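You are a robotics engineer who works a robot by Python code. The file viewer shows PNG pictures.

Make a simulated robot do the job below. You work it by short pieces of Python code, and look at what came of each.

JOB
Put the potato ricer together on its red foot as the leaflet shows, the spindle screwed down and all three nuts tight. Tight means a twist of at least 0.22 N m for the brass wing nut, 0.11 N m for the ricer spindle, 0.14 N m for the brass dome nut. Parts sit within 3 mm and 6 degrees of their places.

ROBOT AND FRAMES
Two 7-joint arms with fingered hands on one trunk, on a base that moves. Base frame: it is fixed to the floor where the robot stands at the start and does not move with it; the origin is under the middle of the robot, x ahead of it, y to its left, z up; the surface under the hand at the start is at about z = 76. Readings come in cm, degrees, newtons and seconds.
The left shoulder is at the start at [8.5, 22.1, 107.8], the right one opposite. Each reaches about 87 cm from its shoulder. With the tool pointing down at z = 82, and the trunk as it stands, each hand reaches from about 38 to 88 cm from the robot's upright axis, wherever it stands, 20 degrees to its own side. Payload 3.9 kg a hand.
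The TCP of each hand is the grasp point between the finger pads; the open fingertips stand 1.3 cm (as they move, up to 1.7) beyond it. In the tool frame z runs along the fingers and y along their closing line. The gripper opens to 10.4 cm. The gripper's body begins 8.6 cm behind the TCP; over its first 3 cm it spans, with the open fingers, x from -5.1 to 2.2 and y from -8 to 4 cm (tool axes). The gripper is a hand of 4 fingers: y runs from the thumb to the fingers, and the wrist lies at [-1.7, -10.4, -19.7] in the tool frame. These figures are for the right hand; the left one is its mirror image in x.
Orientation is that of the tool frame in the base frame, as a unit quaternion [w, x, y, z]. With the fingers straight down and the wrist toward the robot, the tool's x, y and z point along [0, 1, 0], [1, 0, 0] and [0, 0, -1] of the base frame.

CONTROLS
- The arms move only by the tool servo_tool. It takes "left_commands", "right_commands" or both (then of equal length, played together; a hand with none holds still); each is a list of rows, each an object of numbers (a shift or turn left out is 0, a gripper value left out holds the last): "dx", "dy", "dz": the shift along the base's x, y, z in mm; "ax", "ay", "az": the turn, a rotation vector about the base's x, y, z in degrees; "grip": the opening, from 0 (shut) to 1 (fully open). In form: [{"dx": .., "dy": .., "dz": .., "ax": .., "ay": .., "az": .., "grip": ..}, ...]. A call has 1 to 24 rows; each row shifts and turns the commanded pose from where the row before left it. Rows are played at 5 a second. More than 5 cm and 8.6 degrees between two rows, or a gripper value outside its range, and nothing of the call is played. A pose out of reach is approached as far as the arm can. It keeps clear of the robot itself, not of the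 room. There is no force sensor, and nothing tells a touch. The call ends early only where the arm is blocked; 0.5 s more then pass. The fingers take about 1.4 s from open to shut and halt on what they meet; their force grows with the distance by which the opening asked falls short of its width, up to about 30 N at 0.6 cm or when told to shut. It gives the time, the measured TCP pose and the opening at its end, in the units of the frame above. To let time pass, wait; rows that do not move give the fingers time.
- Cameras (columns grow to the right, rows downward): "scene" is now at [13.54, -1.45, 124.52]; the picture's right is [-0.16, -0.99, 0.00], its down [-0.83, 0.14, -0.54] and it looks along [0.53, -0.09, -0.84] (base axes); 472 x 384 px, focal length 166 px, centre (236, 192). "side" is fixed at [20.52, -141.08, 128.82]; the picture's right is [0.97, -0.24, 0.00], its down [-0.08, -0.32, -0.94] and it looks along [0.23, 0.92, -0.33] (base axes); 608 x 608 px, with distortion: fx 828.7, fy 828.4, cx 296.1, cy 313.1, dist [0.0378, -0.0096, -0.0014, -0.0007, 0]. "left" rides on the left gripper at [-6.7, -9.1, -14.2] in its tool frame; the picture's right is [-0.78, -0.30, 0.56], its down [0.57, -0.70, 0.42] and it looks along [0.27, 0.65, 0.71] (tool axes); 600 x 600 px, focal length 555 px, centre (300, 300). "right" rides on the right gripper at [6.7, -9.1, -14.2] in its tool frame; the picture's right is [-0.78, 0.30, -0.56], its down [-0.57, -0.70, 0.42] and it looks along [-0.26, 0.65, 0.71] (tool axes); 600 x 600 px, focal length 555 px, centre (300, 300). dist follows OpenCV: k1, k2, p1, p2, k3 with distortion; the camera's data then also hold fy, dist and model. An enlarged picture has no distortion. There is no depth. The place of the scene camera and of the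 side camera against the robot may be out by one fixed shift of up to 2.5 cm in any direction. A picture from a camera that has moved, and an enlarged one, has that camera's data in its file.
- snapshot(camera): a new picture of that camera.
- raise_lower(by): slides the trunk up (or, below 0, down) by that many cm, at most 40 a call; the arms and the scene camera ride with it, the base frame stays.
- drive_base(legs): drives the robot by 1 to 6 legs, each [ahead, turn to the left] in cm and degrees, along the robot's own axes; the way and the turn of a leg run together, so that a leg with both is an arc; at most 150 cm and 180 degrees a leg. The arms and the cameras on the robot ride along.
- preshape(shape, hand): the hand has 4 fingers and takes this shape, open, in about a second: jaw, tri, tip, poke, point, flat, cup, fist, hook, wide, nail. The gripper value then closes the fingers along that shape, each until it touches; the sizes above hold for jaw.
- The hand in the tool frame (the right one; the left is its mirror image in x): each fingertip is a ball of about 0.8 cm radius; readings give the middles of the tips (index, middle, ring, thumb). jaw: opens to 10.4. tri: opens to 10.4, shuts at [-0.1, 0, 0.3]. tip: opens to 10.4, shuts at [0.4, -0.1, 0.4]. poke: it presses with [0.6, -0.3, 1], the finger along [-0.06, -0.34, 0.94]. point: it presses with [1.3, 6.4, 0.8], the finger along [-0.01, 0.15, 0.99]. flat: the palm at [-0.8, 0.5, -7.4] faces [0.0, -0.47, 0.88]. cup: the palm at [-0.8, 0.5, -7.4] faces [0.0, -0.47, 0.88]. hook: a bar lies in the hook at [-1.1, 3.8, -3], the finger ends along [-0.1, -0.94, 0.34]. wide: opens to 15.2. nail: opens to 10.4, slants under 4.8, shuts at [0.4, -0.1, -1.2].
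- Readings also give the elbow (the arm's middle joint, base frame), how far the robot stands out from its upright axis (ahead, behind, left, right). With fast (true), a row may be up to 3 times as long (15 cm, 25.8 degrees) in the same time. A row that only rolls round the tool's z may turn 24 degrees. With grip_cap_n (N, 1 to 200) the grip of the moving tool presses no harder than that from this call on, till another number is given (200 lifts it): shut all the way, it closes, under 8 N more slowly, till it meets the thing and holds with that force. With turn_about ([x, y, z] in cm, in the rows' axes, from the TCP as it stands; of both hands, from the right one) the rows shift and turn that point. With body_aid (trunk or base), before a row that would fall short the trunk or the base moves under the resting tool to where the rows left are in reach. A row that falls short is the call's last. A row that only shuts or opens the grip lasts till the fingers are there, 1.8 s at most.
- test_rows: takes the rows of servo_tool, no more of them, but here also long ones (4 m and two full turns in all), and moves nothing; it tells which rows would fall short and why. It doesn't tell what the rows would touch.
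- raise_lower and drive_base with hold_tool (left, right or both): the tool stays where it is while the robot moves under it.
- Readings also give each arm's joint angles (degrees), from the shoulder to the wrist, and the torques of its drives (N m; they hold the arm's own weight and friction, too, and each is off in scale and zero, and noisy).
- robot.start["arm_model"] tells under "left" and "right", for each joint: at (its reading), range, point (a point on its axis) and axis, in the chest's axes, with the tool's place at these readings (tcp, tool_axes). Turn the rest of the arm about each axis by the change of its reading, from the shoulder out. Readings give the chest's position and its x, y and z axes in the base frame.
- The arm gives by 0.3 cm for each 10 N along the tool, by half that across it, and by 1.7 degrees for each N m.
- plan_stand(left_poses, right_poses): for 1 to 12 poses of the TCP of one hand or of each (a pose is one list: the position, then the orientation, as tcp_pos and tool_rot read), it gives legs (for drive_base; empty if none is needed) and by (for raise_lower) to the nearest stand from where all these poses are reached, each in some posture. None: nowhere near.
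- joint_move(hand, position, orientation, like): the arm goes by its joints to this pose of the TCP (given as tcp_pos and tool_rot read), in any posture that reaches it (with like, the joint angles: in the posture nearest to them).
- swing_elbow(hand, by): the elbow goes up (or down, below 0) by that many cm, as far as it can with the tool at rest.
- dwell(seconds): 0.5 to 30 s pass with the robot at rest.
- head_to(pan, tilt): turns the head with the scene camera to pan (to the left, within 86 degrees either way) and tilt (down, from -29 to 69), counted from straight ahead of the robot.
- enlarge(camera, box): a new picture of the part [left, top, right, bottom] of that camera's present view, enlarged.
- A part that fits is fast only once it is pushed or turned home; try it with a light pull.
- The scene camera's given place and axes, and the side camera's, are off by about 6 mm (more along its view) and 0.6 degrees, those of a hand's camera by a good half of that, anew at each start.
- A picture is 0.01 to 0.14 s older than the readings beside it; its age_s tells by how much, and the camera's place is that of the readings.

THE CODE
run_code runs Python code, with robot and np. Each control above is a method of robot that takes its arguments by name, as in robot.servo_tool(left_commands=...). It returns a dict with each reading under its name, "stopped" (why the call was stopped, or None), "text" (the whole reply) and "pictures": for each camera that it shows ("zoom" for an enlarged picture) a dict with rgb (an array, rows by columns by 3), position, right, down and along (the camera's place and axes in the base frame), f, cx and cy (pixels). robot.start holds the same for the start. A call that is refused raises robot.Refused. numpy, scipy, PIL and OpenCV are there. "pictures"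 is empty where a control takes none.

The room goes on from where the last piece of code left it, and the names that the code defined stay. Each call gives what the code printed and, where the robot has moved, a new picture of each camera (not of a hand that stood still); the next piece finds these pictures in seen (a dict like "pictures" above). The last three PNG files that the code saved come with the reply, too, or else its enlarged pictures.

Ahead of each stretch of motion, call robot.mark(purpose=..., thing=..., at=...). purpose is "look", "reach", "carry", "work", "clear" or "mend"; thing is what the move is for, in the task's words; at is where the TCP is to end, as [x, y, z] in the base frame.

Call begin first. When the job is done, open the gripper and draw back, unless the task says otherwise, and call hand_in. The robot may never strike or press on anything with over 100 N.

Request:
begin()

```text
The code runs in /workdir/runs/start0.
time: 0.0
left_tcp_pos: [54.07, 18.29, 103.04]
left_tool_rot: [0.0, 0.708, 0.706, 0.0]
left_width: 10.36
left_shape: jaw
left_fingertips: [[-1.15, 5.81, 0.29], [1.09, 5.96, 0.42], [3.5, 5.94, 0.07], [0.02, -6.0, 0.12]]
left_joint angles: [46.7, 43.7, -14.7, 126.1, 46.5, -115.1, 49.0]
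left_joint torques: [13.51, 4.65, 4.7, 1.67, -0.95, 0.54, 0.14]
left_elbow: [29.54, 38.36, 96.21]
right_tcp_pos: [50.97, -22.95, 105.49]
right_tool_rot: [-0.001, 0.708, 0.706, 0.001]
right_width: 10.35
right_shape: jaw
right_fingertips: [[1.28, 5.85, 0.24], [-1.13, 6.02, 0.33], [-3.52, 5.86, -0.01], [-0.06, -5.98, 0.13]]
right_joint angles: [85.9, 99.7, -60.8, 134.9, 86.1, -73.9, 60.6]
right_joint torques: [10.08, 3.04, 8.2, -4.06, -1.3, 0.38, 0.05]
right_elbow: [15.39, -48.79, 118.39]
trunk travel left (down, up): [-52.5, 41.5]
robot x, y, heading: [0.13, 0.15, 0.2]
stands out: [61.8, 23.5, 46.2, 55.8]
chest position: [-0.16, -0.11, 107.2]
chest axes: [[1.0, 0.0, -0.0002], [0.0, 1.0, 0.0], [0.0002, 0.0, 1.0]]
head pan, tilt: [-9.4, 57.2]
at 0 s; pictures: scene, right, left, side
```

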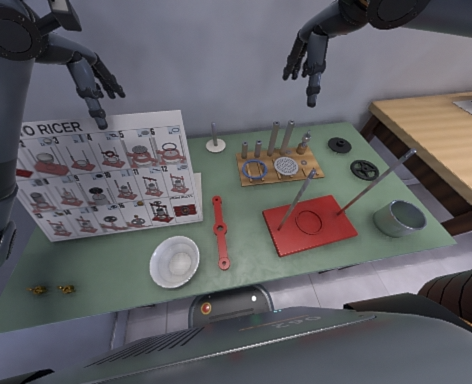

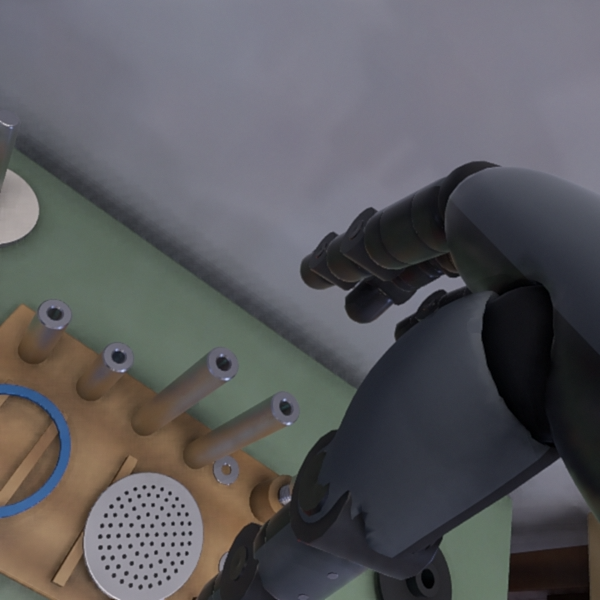

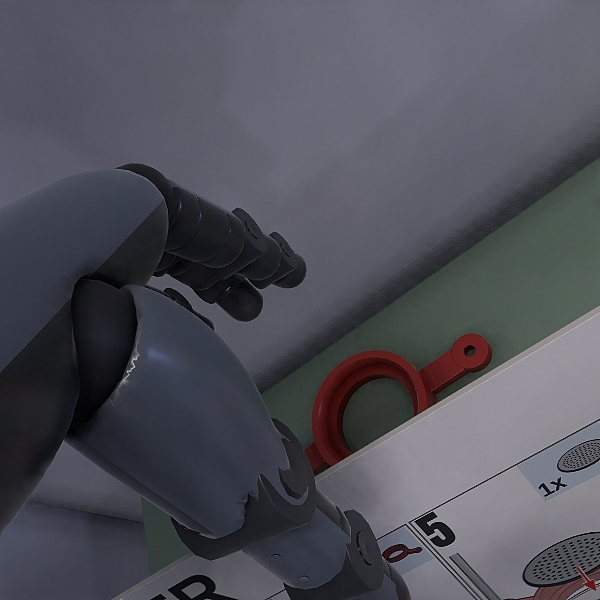

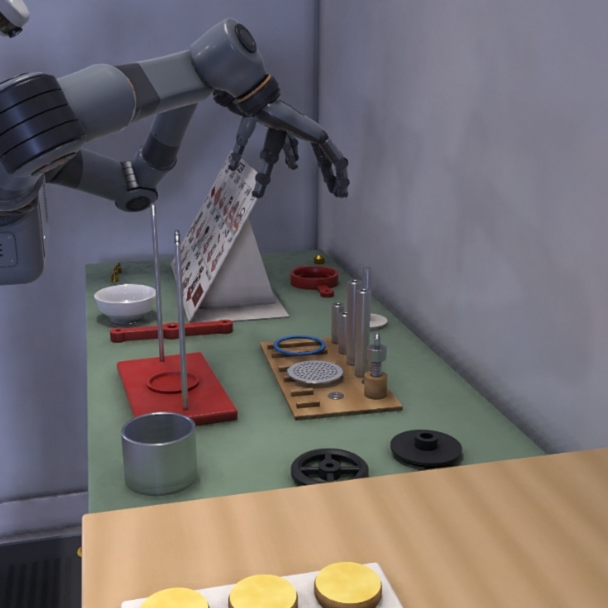

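```python
import json
print(robot.start.keys())
print(robot.start['text'])
from PIL import Image
def save(p,name):
    Image.fromarray(np.asarray(p['rgb']).astype(np.uint8)).save(name)
r=robot.enlarge(camera='scene',box=[0,105,210,250])
print(r['text']); print({k:v for k,v in r['pictures']['zoom'].items() if k!='rgb'}, r['pictures']['zoom']['rgb'].shape)
save(r['pictures']['zoom'],'a.png')
```

```text
dict_keys(['stopped', 'text', 'time', 'left_tcp_pos', 'left_tool_rot', 'left_width', 'left_shape', 'left_fingertips', 'left_joint angles', 'left_joint torques', 'left_elbow', 'right_tcp_pos', 'right_tool_rot', 'right_width', 'right_shape', 'right_fingertips', 'right_joint angles', 'right_joint torques', 'right_elbow', 'trunk travel left (down, up)', 'robot x, y, heading', 'stands out', 'chest position', 'chest axes', 'head pan, tilt', 'pictures', 'arm_model'])
time: 0.0
left_tcp_pos: [54.07, 18.29, 103.04]
left_tool_rot: [0.0, 0.708, 0.706, 0.0]
left_width: 10.36
left_shape: jaw
left_fingertips: [[-1.15, 5.81, 0.29], [1.09, 5.96, 0.42], [3.5, 5.94, 0.07], [0.02, -6.0, 0.12]]
left_joint angles: [46.7, 43.7, -14.7, 126.1, 46.5, -115.1, 49.0]
left_joint torques: [13.51, 4.65, 4.7, 1.67, -0.95, 0.54, 0.14]
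left_elbow: [29.54, 38.36, 96.21]
right_tcp_pos: [50.97, -22.95, 105.49]
right_tool_rot: [-0.001, 0.708, 0.706, 0.001]
right_width: 10.35
right_shape: jaw
right_fingertips: [[1.28, 5.85, 0.24], [-1.13, 6.02, 0.33], [-3.52, 5.86, -0.01], [-0.06, -5.98, 0.13]]
right_joint angles: [85.9, 99.7, -60.8, 134.9, 86.1, -73.9, 60.6]
right_joint torques: [10.08, 3.04, 8.2, -4.06, -1.3, 0.38, 0.05]
right_elbow: [15.39, -48.79, 118.39]
trunk travel left (down, up): [-52.5, 41.5]
robot x, y, heading: [0.13, 0.15, 0.2]
stands out: [61.8, 23.5, 46.2, 55.8]
chest position: [-0.16, -0.11, 107.2]
chest axes: [[1.0, 0.0, -0.0002], [0.0, 1.0, 0.0], [0.0002, 0.0, 1.0]]
head pan, tilt: [-9.4, 57.2]
2.25 times; it has an f, cx and cy of its own
{'position': array([ 13.54,  -1.45, 124.52]), 'right': array([-0.1629, -0.9866,  0.    ]), 'down': array([-0.8297,  0.137 , -0.5411]), 'along': array([ 0.5339, -0.0881, -0.841 ]), 'f': 373.9, 'cx': 530.4, 'cy': 224.6, 'age_s': 0.033} (384, 472, 3)
at 0 s; pictures: a.png
```

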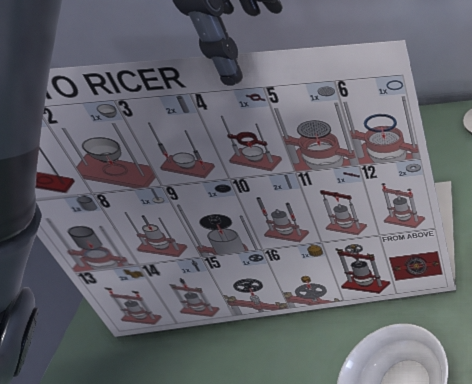

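```python
def zoom(cam,box,name=None,up=1):
    r=robot.enlarge(camera=cam,box=[int(b) for b in box])
    p=r['pictures']['zoom']
    if name:
        im=Image.fromarray(np.asarray(p['rgb']).astype(np.uint8))
        if up!=1: im=im.resize((int(im.width*up),int(im.height*up)),Image.LANCZOS)
        im.save(name)
    return p
zoom('scene',[10,140,88,204],'a.png',2)
zoom('scene',[60,135,138,199],'b.png',2)
zoom('scene',[115,130,193,194],'c.png',2)
```

```text
at 0 s; pictures: a.png, b.png, c.png
```

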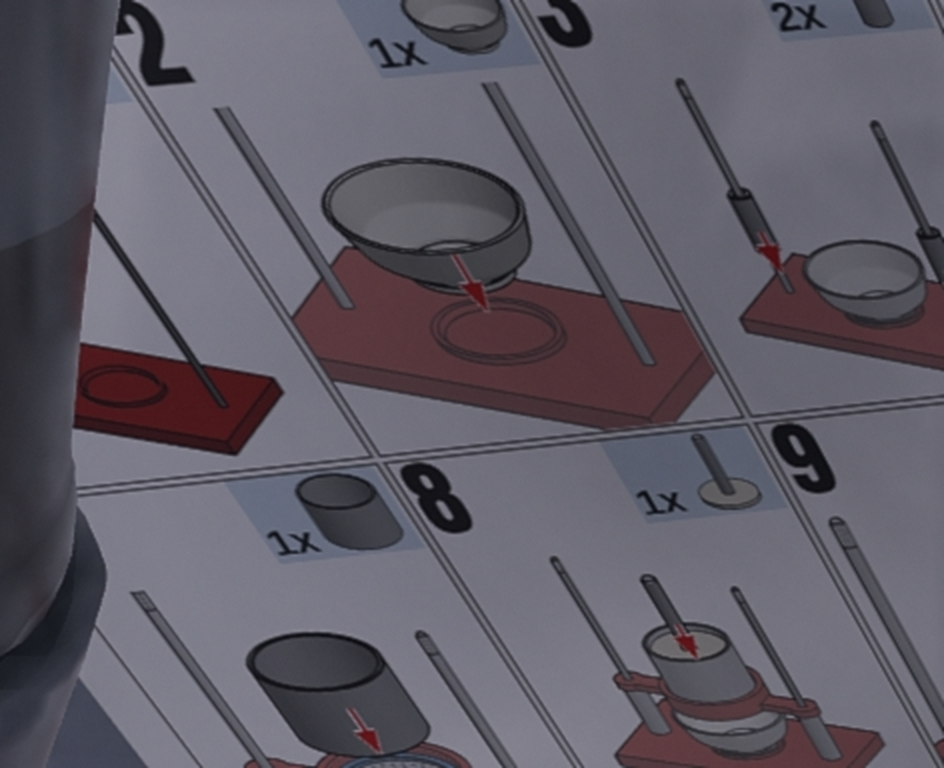

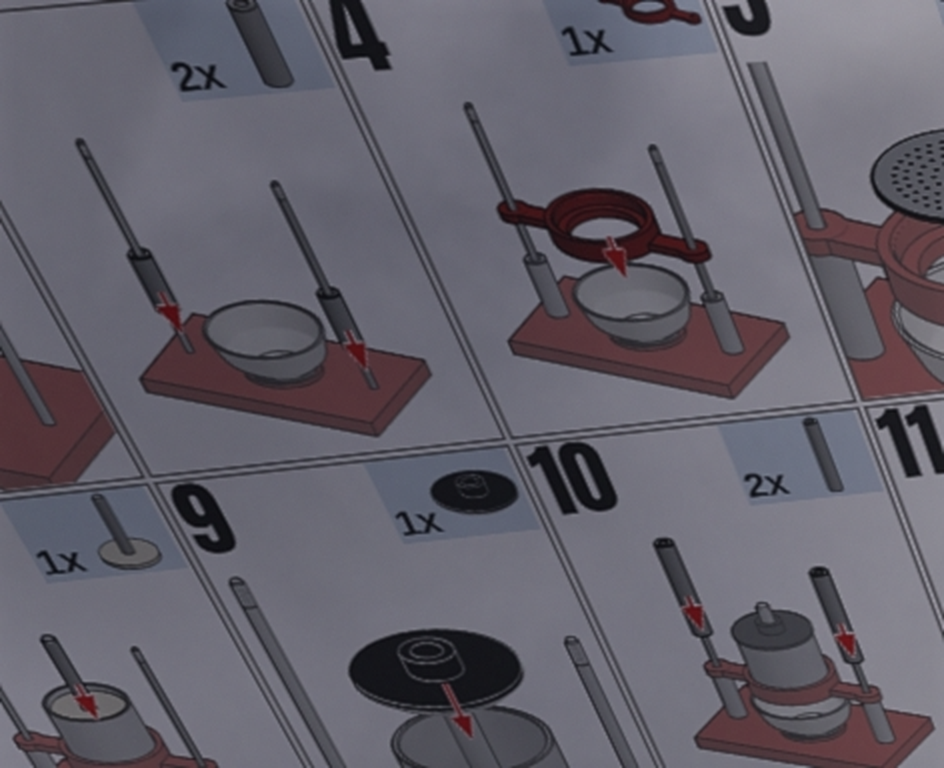

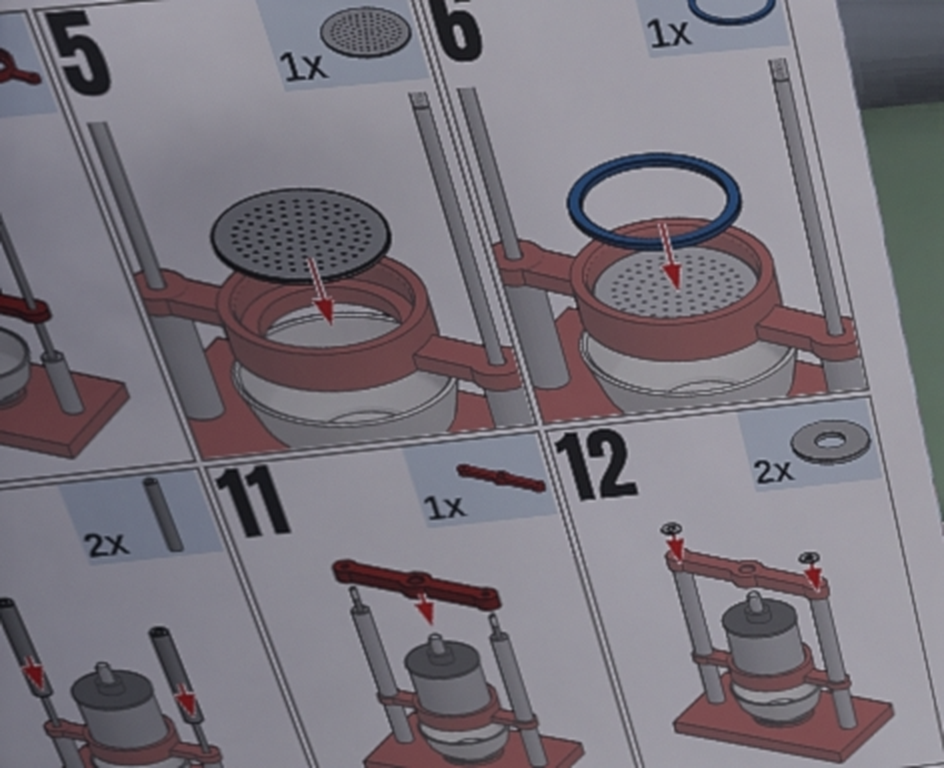

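```python
zoom('scene',[20,180,98,244],'a.png',2)
zoom('scene',[75,175,153,239],'b.png',2)
zoom('scene',[128,165,206,229],'c.png',2)
```

```text
at 0 s; pictures: a.png, b.png, c.png
```

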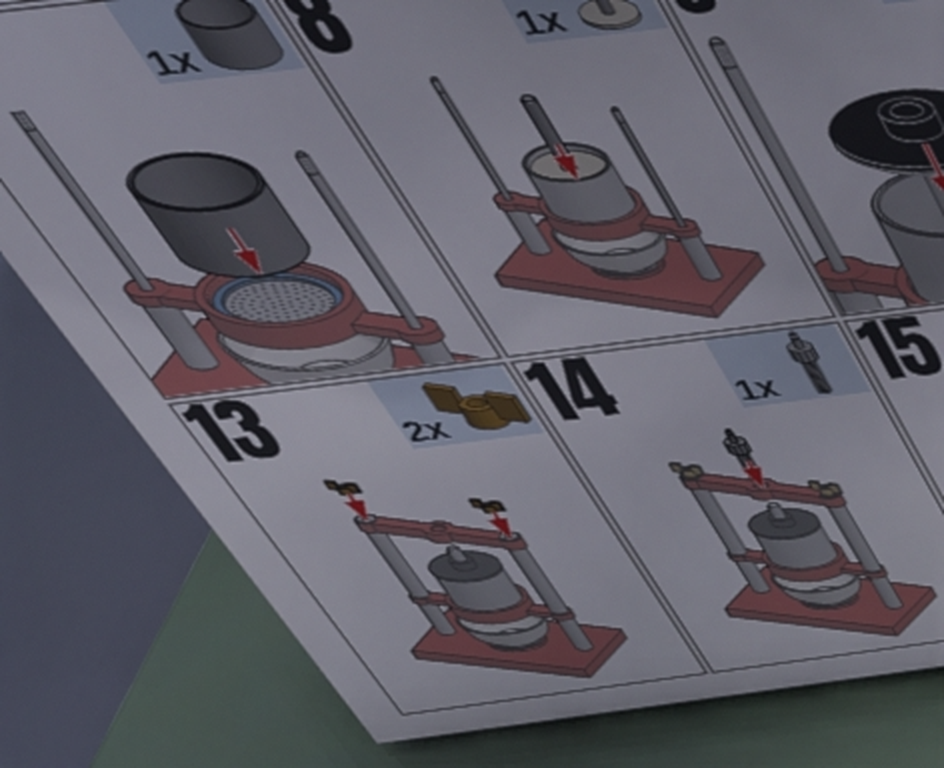

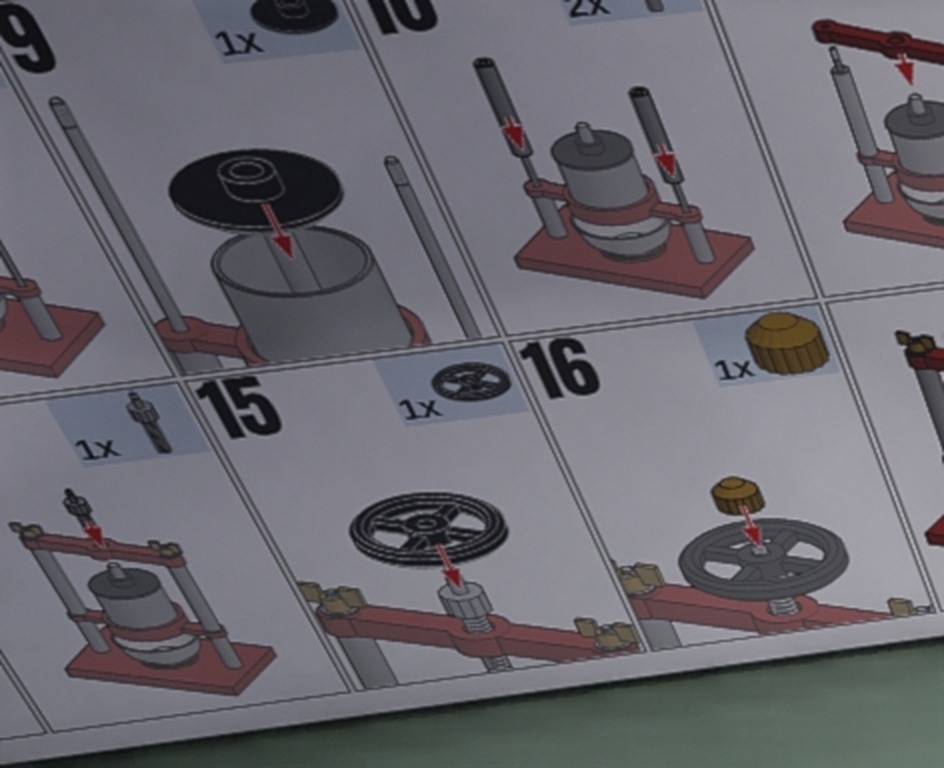

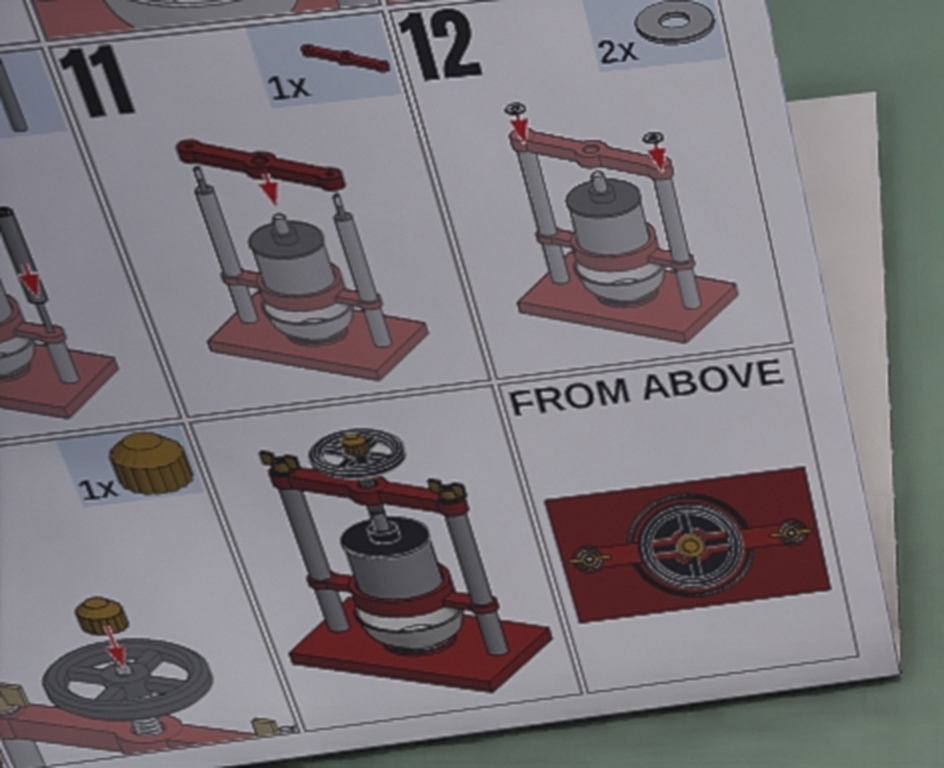

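```python
zoom('scene',[228,112,338,202],'a.png',2)
zoom('scene',[255,140,425,270],'b.png',2)
zoom('scene',[320,125,430,245],'c.png',2)
```

```text
at 0 s; pictures: a.png, b.png, c.png
```

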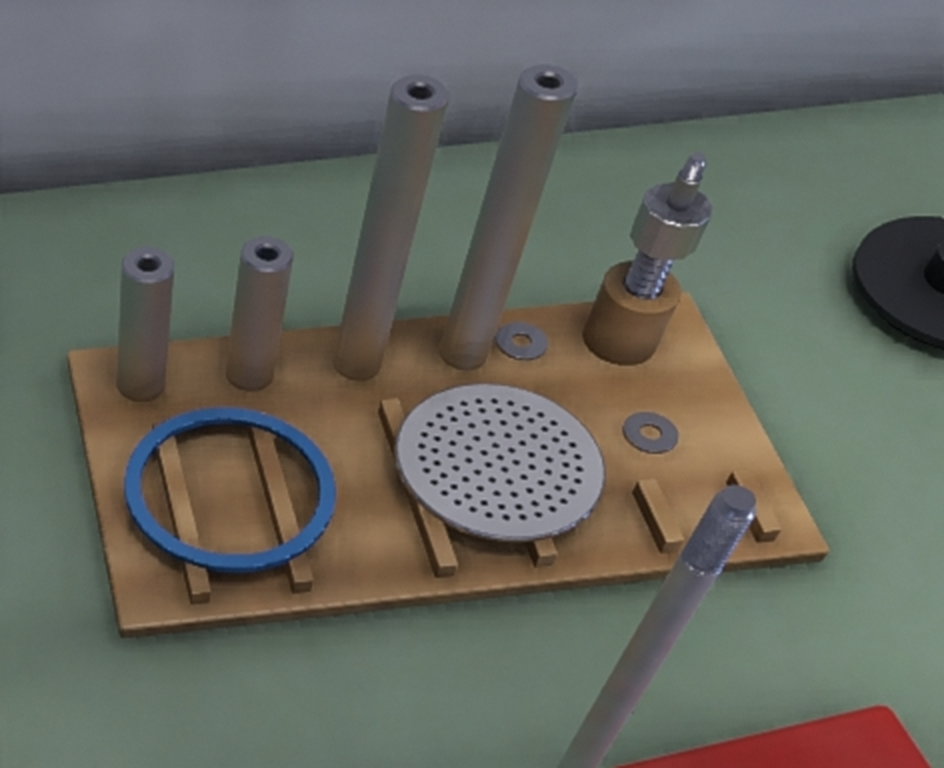

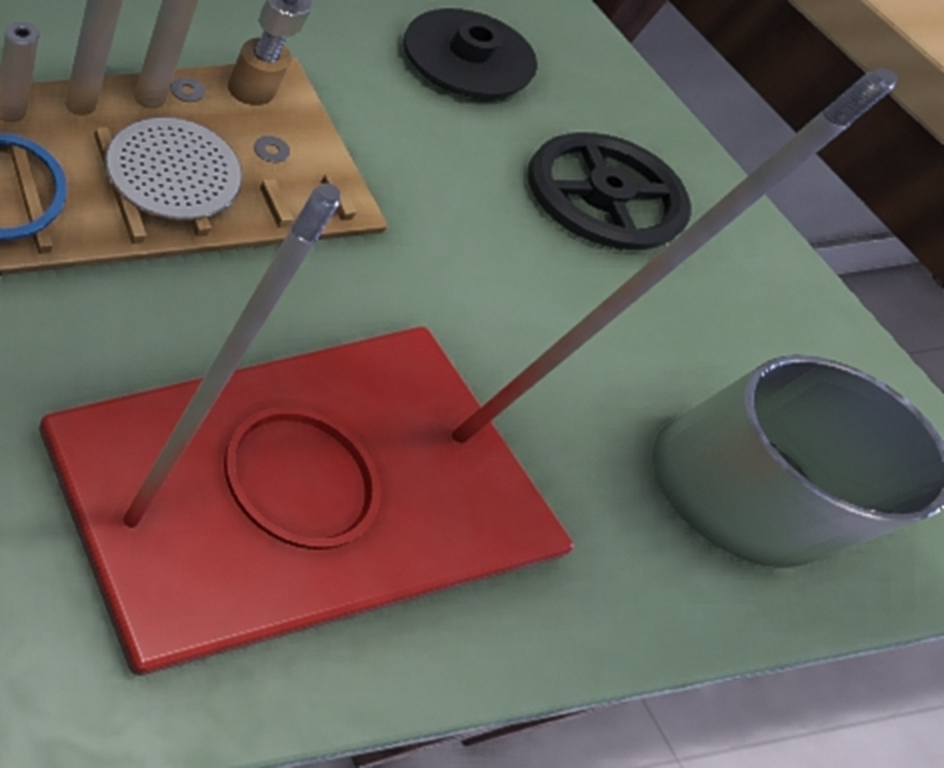

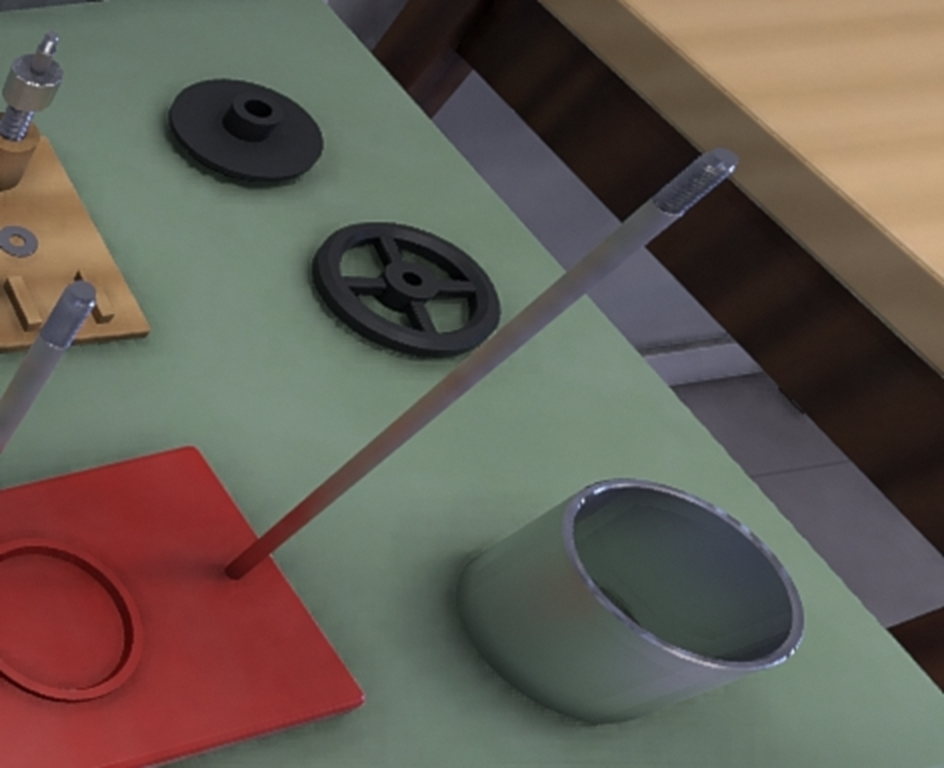

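```python
zoom('side',[255,260,415,420],'a.png',1.6)
zoom('side',[80,190,320,430],'b.png',1.6)
zoom('side',[270,230,390,350],'c.png',1.6)
```

```text
at 0 s; pictures: a.png, b.png, c.png
```

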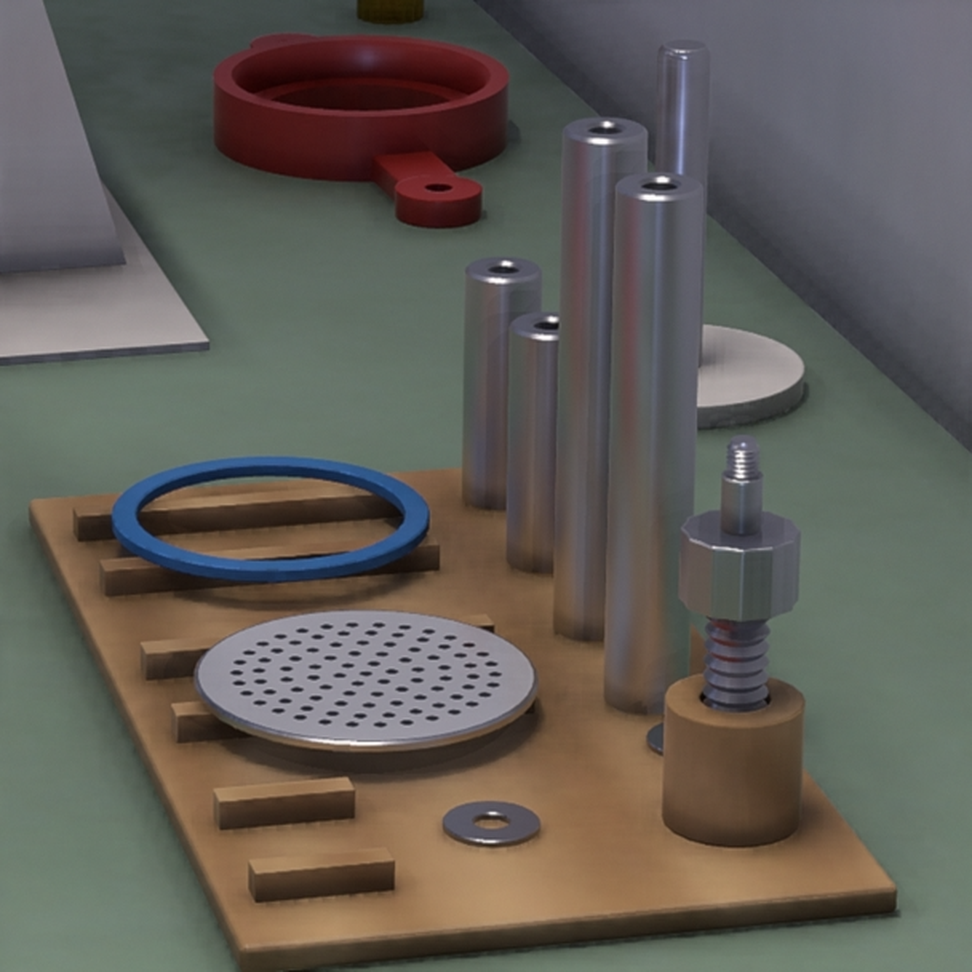

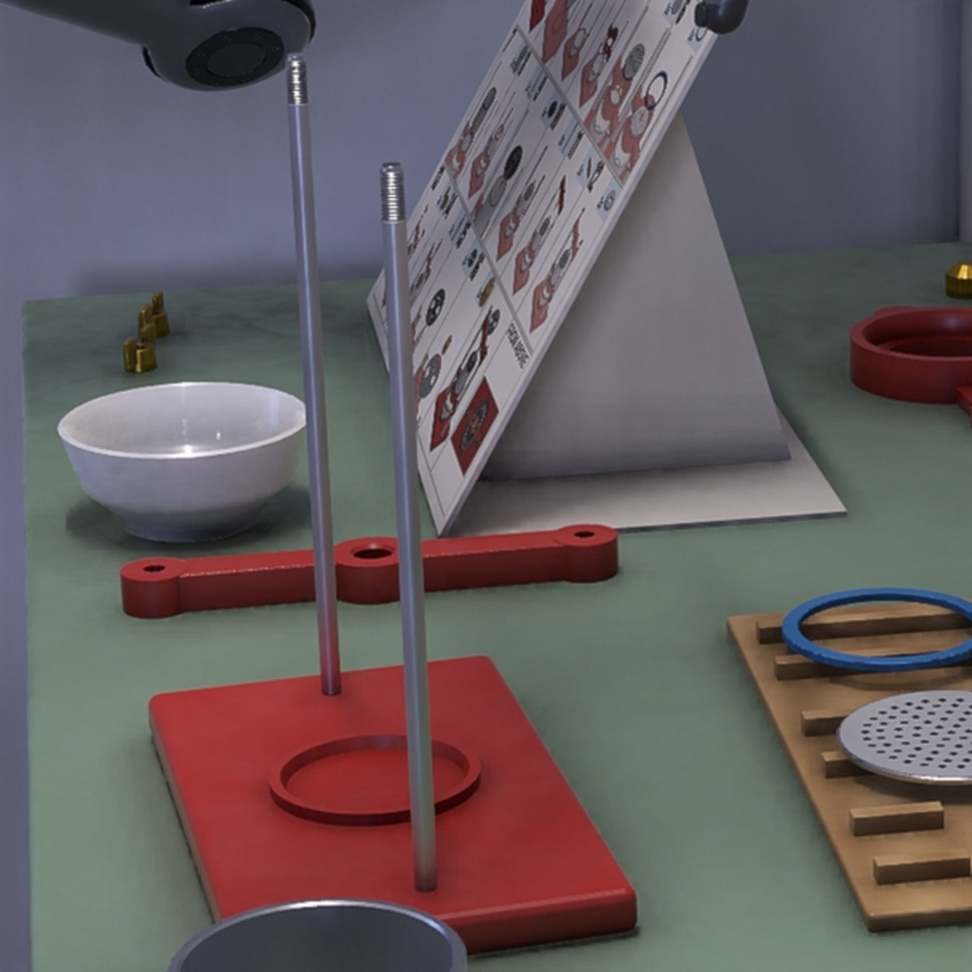

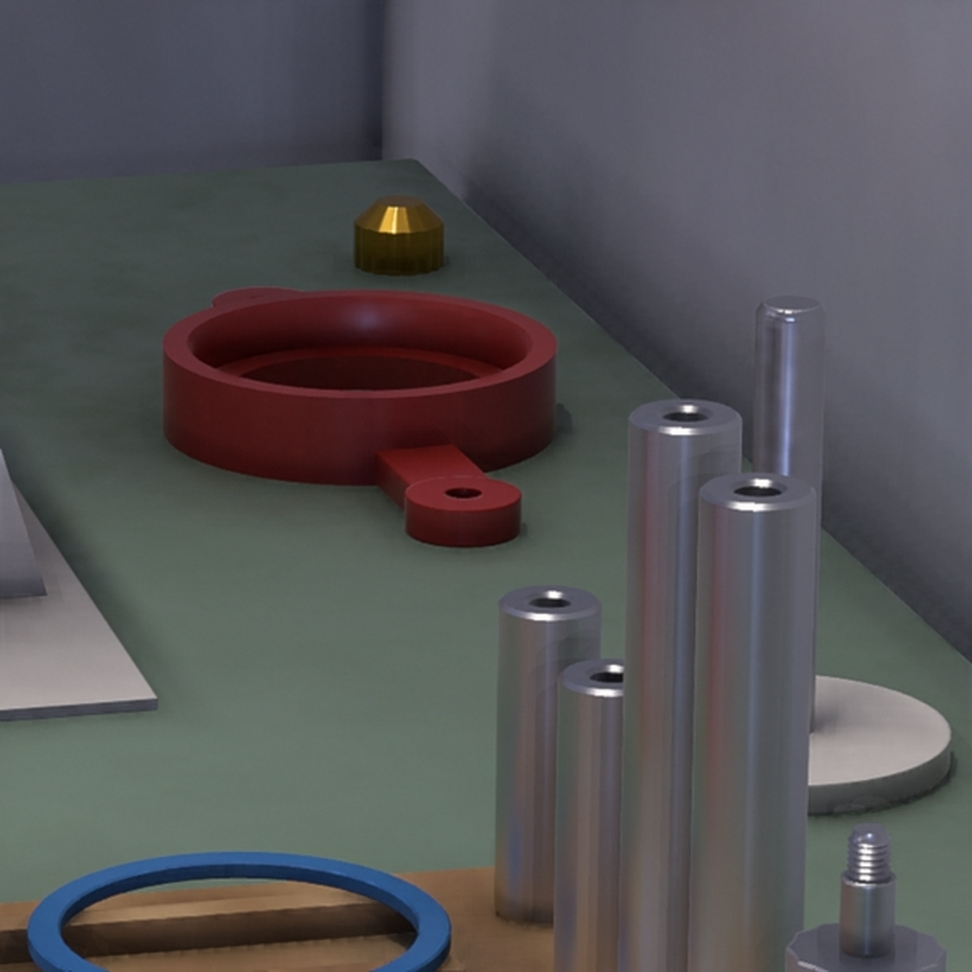

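```python
import cv2, pickle, os
print(json.dumps(robot.start['arm_model'],default=lambda o: o.tolist() if hasattr(o,'tolist') else str(o)))
for k,p in robot.start['pictures'].items():
    print(k,{a:b for a,b in p.items() if a!='rgb'})
lib = r'''
import numpy as np, cv2
from PIL import Image, ImageDraw
from scipy.spatial.transform import Rotation as Rot
from scipy.optimize import least_squares
from scipy import ndimage as ndi
A=lambda *x: np.array(x if len(x)>1 else x[0],float)
def unit(v): v=np.asarray(v,float); return v/np.linalg.norm(v)
def q2R(q): return Rot.from_quat([q[1],q[2],q[3],q[0]]).as_matrix()
def R2q(R):
    q=Rot.from_matrix(R).as_quat(); return [float(q[3]),float(q[0]),float(q[1]),float(q[2])]
def rv(v): return Rot.from_rotvec(np.radians(np.asarray(v,float))).as_matrix()
def Rz(a): return rv([0,0,a])
def Rx(a): return rv([a,0,0])
def Ry(a): return rv([0,a,0])
def orth(M):
    u,s,vt=np.linalg.svd(M); return u@vt
def rawpose(p):
    return np.array(p['position'],float), orth(np.array([p['right'],p['down'],p['along']],float).T)
'''
open('lib0.py','w').write(lib); exec(lib)
CAL={c:np.zeros(6) for c in ['scene','side','left','right']}  # shift (cam axes, cm), rotvec (cam axes, deg)
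def campose(p,cal=None):
    c,R=rawpose(p); k=(cal or CAL)[p['cam']]
    return c+R@k[:3], R@rv(k[3:6])
def proj(p,X,cal=None):
    c,R=campose(p,cal); Y=(np.atleast_2d(np.asarray(X,float))-c)@R
    x=Y[:,0]/Y[:,2]; y=Y[:,1]/Y[:,2]
    if p.get('dist') is not None:
        k1,k2,p1,p2,k3=p['dist']; r2=x*x+y*y; s=1+k1*r2+k2*r2**2+k3*r2**3
        x,y=x*s+2*p1*x*y+p2*(r2+2*x*x), y*s+p1*(r2+2*y*y)+2*p2*x*y
    uv=np.stack([p['cx']+p['f']*x,p['cy']+p.get('fy',p['f'])*y],1)
    return uv[0] if np.ndim(X)==1 else uv
def ray(p,uv,cal=None):
    c,R=campose(p,cal); x=(uv[0]-p['cx'])/p['f']; y=(uv[1]-p['cy'])/p.get('fy',p['f'])
    if p.get('dist') is not None:
        x,y=cv2.undistortPoints(np.array([[[x,y]]],float),np.eye(3),np.array(p['dist'],float))[0,0]
    return c,unit(R@A(x,y,1))
def onz(p,uv,z):
    c,d=ray(p,uv); return c+d*(z-c[2])/d[2]
def tri(obs):
    M=np.zeros((3,3)); b=np.zeros(3); rs=[ray(p,uv) for p,uv in obs]
    for c,d in rs:
        Pm=np.eye(3)-np.outer(d,d); M+=Pm; b+=Pm@c
    X=np.linalg.solve(M,b)
    return X,[float(np.linalg.norm(np.cross(X-c,d))) for c,d in rs]
np.set_printoptions(precision=3,suppress=True,linewidth=160)
S0={k:dict(p,cam=k) for k,p in robot.start['pictures'].items()}
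def zoom(cam,box,name=None,up=1):
    r=robot.enlarge(camera=cam,box=[int(round(b)) for b in box])
    p=dict(r['pictures']['zoom'],cam=cam)
    if name:
        im=Image.fromarray(np.asarray(p['rgb']).astype(np.uint8))
        if up!=1: im=im.resize((int(im.width*up),int(im.height*up)),Image.LANCZOS)
        im.save(name)
    return p
sa=zoom('scene',[228,112,338,202]); sb=zoom('scene',[255,140,425,270]); sc=zoom('scene',[320,125,430,245])
da=zoom('side',[255,260,415,420]); db=zoom('side',[80,190,320,430]); dc=zoom('side',[270,230,390,350])
print({a:b for a,b in da.items() if a!='rgb'})
h=lambda u,v:(u/2,v/2); g=lambda u,v:(u/1.6,v/1.6)
pts={'rodL_top':[(sa,h(738,499)),(db,g(296,56))],
'rodR_top':[(sc,h(722,160)),(db,g(392,165))],
'rodL_bot':[(sb,h(131,522)),(db,g(331,692))],
'rodR_bot':[(sb,h(460,437)),(db,g(426,887))],
's1':[(sa,h(148,263)),(da,g(503,267)),(S0['right'],(55,314))],
's2':[(sa,h(267,253)),(da,g(548,323)),(S0['right'],(118,357))],
'l1':[(sa,h(420,91)),(da,g(604,128)),(S0['right'],(223,363))],
'l2':[(sa,h(548,80)),(da,g(659,185)),(S0['right'],(286,408))],
'w2':[(sa,h(650,432)),(da,g(491,820))],
'sieve':[(sa,h(501,459)),(da,g(367,673)),(S0['right'],(143,535))],
'spin':[(sa,h(696,160)),(da,g(741,441))],
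'boardBR':[(sa,h(827,552)),(da,g(241,951))],
}
for k,o in pts.items():
    print(k,*tri(o[:2]), *(tri(o) if len(o)>2 else ()))
```

```text
{"left": {"at": [46.72, 43.75, -14.7, 126.09, 46.46, -115.14, 49.0], "range": [[-66.0, 170.0], [-23.0, 147.0], [-147.0, 147.0], [2.0, 144.0], [-164.0, 164.0], [-115.0, 115.0], [-172.0, 172.0]], "point": [[6.98, 15.36, 0.01], [8.48, 22.12, 0.62], [14.13, 27.39, -3.31], [29.53, 38.51, -10.91], [34.8, 31.82, -3.47], [43.58, 20.03, 15.48], [46.89, 20.03, 11.08]], "axis": [[0.0, -0.9553, -0.2955], [0.6854, -0.2151, 0.6957], [-0.6513, -0.6084, 0.4535], [0.1411, -0.6844, -0.7154], [-0.2189, 0.6832, -0.6967], [-0.6027, -0.6562, -0.4541], [-0.6017, -0.0001, 0.7987]], "slides": [false, false, false, false, false, false, false], "tcp": [54.02, 18.35, -4.18], "tool_axes": [[-0.0002, 1.0, -0.0001], [1.0, 0.0002, -0.0001], [-0.0001, -0.0001, -1.0]]}, "right": {"at": [85.88, 99.72, -60.79, 134.9, 86.06, -73.86, 60.62], "range": [[-66.0, 170.0], [-23.0, 147.0], [-147.0, 147.0], [2.0, 144.0], [-164.0, 164.0], [-115.0, 115.0], [-172.0, 172.0]], "point": [[6.98, -15.35, 0.01], [9.03, -21.74, 1.83], [10.16, -29.98, 4.3], [15.46, -48.51, 11.16], [23.56, -40.9, 13.22], [40.46, -24.55, 17.91], [43.77, -24.55, 13.51]], "axis": [[0.0, -0.9553, 0.2955], [-0.0717, -0.2948, -0.9529], [0.1296, -0.95, 0.2841], [-0.42, 0.207, 0.8836], [0.5447, 0.8363, 0.063], [0.6954, -0.4924, 0.5235], [0.6017, 0.0006, -0.7987]], "slides": [false, false, false, false, false, false, false], "tcp": [50.91, -22.85, -1.75], "tool_axes": [[0.0012, 1.0, 0.0016], [1.0, -0.0012, -0.0001], [-0.0001, 0.0016, -1.0]]}}
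scene {'position': array([ 13.54,  -1.45, 124.52]), 'right': array([-0.1629, -0.9866,  0.    ]), 'down': array([-0.8297,  0.137 , -0.5411]), 'along': array([ 0.5339, -0.0881, -0.841 ]), 'f': 166.3, 'cx': 236.0, 'cy': 192.0, 'age_s': 0.033}
right {'position': array([ 41.77, -16.2 , 119.67]), 'right': array([ 0.2939, -0.7779,  0.5554]), 'down': array([-0.7029, -0.5697, -0.4259]), 'along': array([ 0.6478, -0.2652, -0.7141]), 'f': 554.7, 'cx': 300.0, 'cy': 300.0, 'age_s': 0.023}
left {'position': array([ 44.99,  11.61, 117.12]), 'right': array([-0.2956, -0.7764, -0.5567]), 'down': array([-0.7017,  0.5719, -0.425 ]), 'along': array([ 0.6483,  0.2649, -0.7138]), 'f': 554.7, 'cx': 300.0, 'cy': 300.0, 'age_s': 0.034}
side {'position': array([  20.52, -141.08,  128.82]), 'right': array([ 0.9706, -0.2406,  0.    ]), 'down': array([-0.0787, -0.3174, -0.945 ]), 'along': array([ 0.2274,  0.9173, -0.327 ]), 'f': 828.7, 'cx': 296.1, 'cy': 313.1, 'fy': 828.4, 'dist': array([ 0.0378, -0.0096, -0.0014, -0.0007,  0.    ]), 'model': 'radial', 'age_s': 0.101}
{'position': array([  20.52, -141.08,  128.82]), 'right': array([ 0.971, -0.241,  0.   ]), 'down': array([-0.079, -0.317, -0.945]), 'along': array([ 0.227,  0.917, -0.327]), 'f': 3149.4, 'cx': 156.1, 'cy': 201.7, 'age_s': 0.101, 'cam': 'side'}
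rodL_top [ 29.118 -16.984 103.588] [0.2000976773929928, 0.2000976773930044]
rodR_top [ 30.545 -36.276 103.836] [0.23062508552809582, 0.23062508552810743]
rodL_bot [ 28.754 -16.426  77.97 ] [0.5439097158620793, 0.5439097158620873]
rodR_bot [ 30.319 -35.617  78.264] [0.4787383624142541, 0.4787383624142518]
s1 [ 59.692 -12.337  83.879] [0.11986824703268288, 0.11986824703269815] [ 59.806 -13.047  83.99 ] [0.7432395483732239, 0.3083604248189812, 0.8697430397467126]
s2 [ 59.441 -17.414  83.931] [0.13118297706501458, 0.13118297706500015] [ 59.54  -18.063  84.079] [0.6984323099424989, 0.2590019532903906, 0.7893236036446882]
l1 [ 59.278 -22.559  91.056] [0.04840545094245894, 0.048405450942462264] [ 59.33  -23.1    91.214] [0.5613582189941544, 0.19273244441524764, 0.6268274531879787]
l2 [ 59.095 -27.616  91.082] [0.044270749785273414, 0.04427074978526287] [ 59.124 -28.093  91.258] [0.5068250317947478, 0.15671054728747336, 0.558779618049629]
w2 [ 52.827 -34.189  77.264] [0.2848263301663037, 0.28482633016631065]
sieve [ 51.732 -26.634  78.101] [0.31274117329610135, 0.3127411732960731] [ 51.909 -27.028  78.201] [0.6101419558998935, 0.2504641155450812, 0.5619324625385251]
spin [ 58.711 -35.087  86.95 ] [0.14768808986931323, 0.14768808986929433]
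boardBR [ 45.326 -39.154  77.021] [0.3011148917290449, 0.301114891729039]
at 0 s; pictures: 018_zoom.png, 019_zoom.png, 020_zoom.png
```

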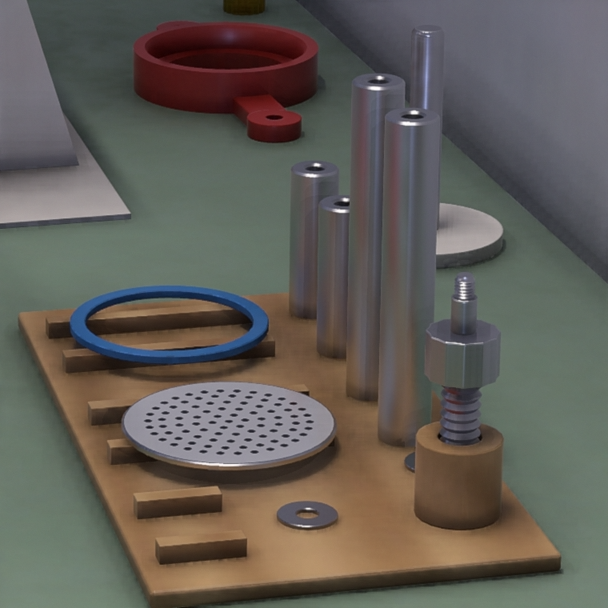

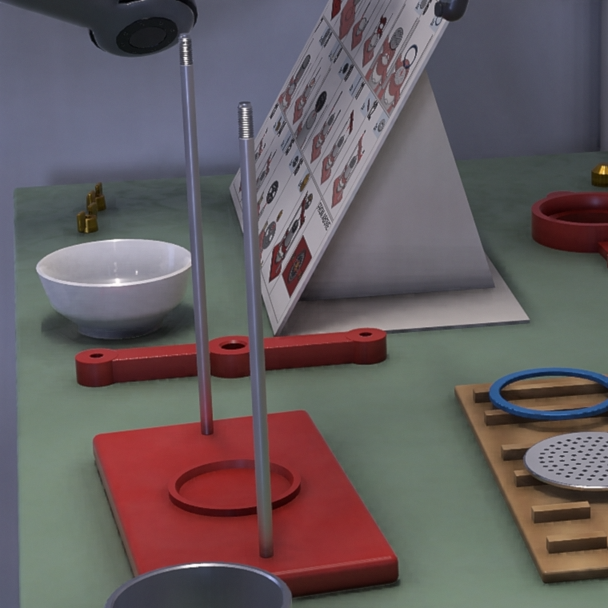

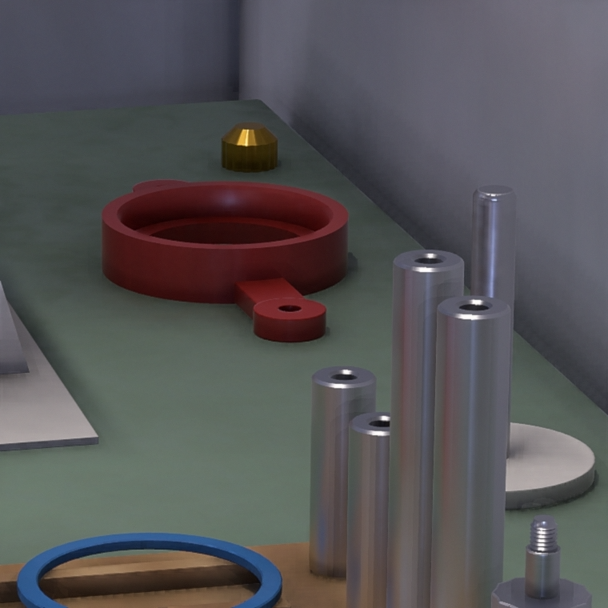

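```python
ST=robot.start
def pose(h,st=None):
    st=st or ST
    return A(st[h+'_tcp_pos']), q2R(st[h+'_tool_rot'])
def tips(h,st=None):
    st=st or ST
    p,R=pose(h,st); return p+np.array(st[h+'_fingertips'])@R.T
def circ3(c,r,n=(0,0,1),N=72,a0=0,a1=360):
    n=unit(n); u=A(1,0,0)-n*n[0] if abs(n[0])<.9 else A(0,1,0)-n*n[1]
    u=unit(u); v=np.cross(n,u); t=np.radians(np.linspace(a0,a1,N))
    return np.asarray(c,float)+r*(np.outer(np.cos(t),u)+np.outer(np.sin(t),v))
def ballc(p,c,r):
    return circ3(c,r,np.asarray(c)-campose(p)[0])
def show(p,name,up=2,lines=(),pts=(),gain=1,gamma=1,crop=None,px=()):
    a=np.asarray(p['rgb']).astype(float)
    a=np.clip(255*(a*gain/255)**gamma,0,255).astype(np.uint8)
    im=Image.fromarray(a); o=A(0,0)
    if crop is not None: im=im.crop(crop); o=A(crop[0],crop[1])
    im=im.resize((int(round(im.width*up)),int(round(im.height*up))),Image.BICUBIC)
    d=ImageDraw.Draw(im); cols=['lime','yellow','cyan','magenta','orange','white']
    for i,L in enumerate(lines):
        uv=(proj(p,np.asarray(L))-o)*up-0.5
        d.line([tuple(x) for x in uv],fill=cols[i%6],width=1)
    for i,X in enumerate(list(pts)):
        u,v=(proj(p,np.asarray(X,float))-o)*up-0.5
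        d.line([(u-5,v),(u+5,v)],fill=cols[i%6]); d.line([(u,v-5),(u,v+5)],fill=cols[i%6])
    for q in px:
        u,v=(np.asarray(q)-o)*up-0.5; d.ellipse([u-1,v-1,u+1,v+1],fill='red')
    if name: im.save(name)
    return im
def sheet(ims,name,cols=None):
    cols=cols or len(ims); w=max(i.width for i in ims); hh=max(i.height for i in ims)
    rows=(len(ims)+cols-1)//cols
    S=Image.new('RGB',(w*cols,hh*rows))
    for k,i in enumerate(ims): S.paste(i,((k%cols)*w,(k//cols)*hh))
    S.save(name)
z1=zoom('scene',[265,40,345,112]); z2=zoom('scene',[65,60,145,135]); z3=zoom('side',[220,90,360,230])
T=list(tips('right'))+list(tips('left'))
show(z1,'a.png',2,[ballc(z1,t,.8) for t in T[:4]],gamma=.7)
show(z2,'b.png',2,[ballc(z2,t,.8) for t in T[4:]],gamma=.7)
show(z3,'c.png',1.6,[ballc(z3,t,.8) for t in T],gamma=.7)
```

```text
at 0 s; pictures: a.png, b.png, c.png
```

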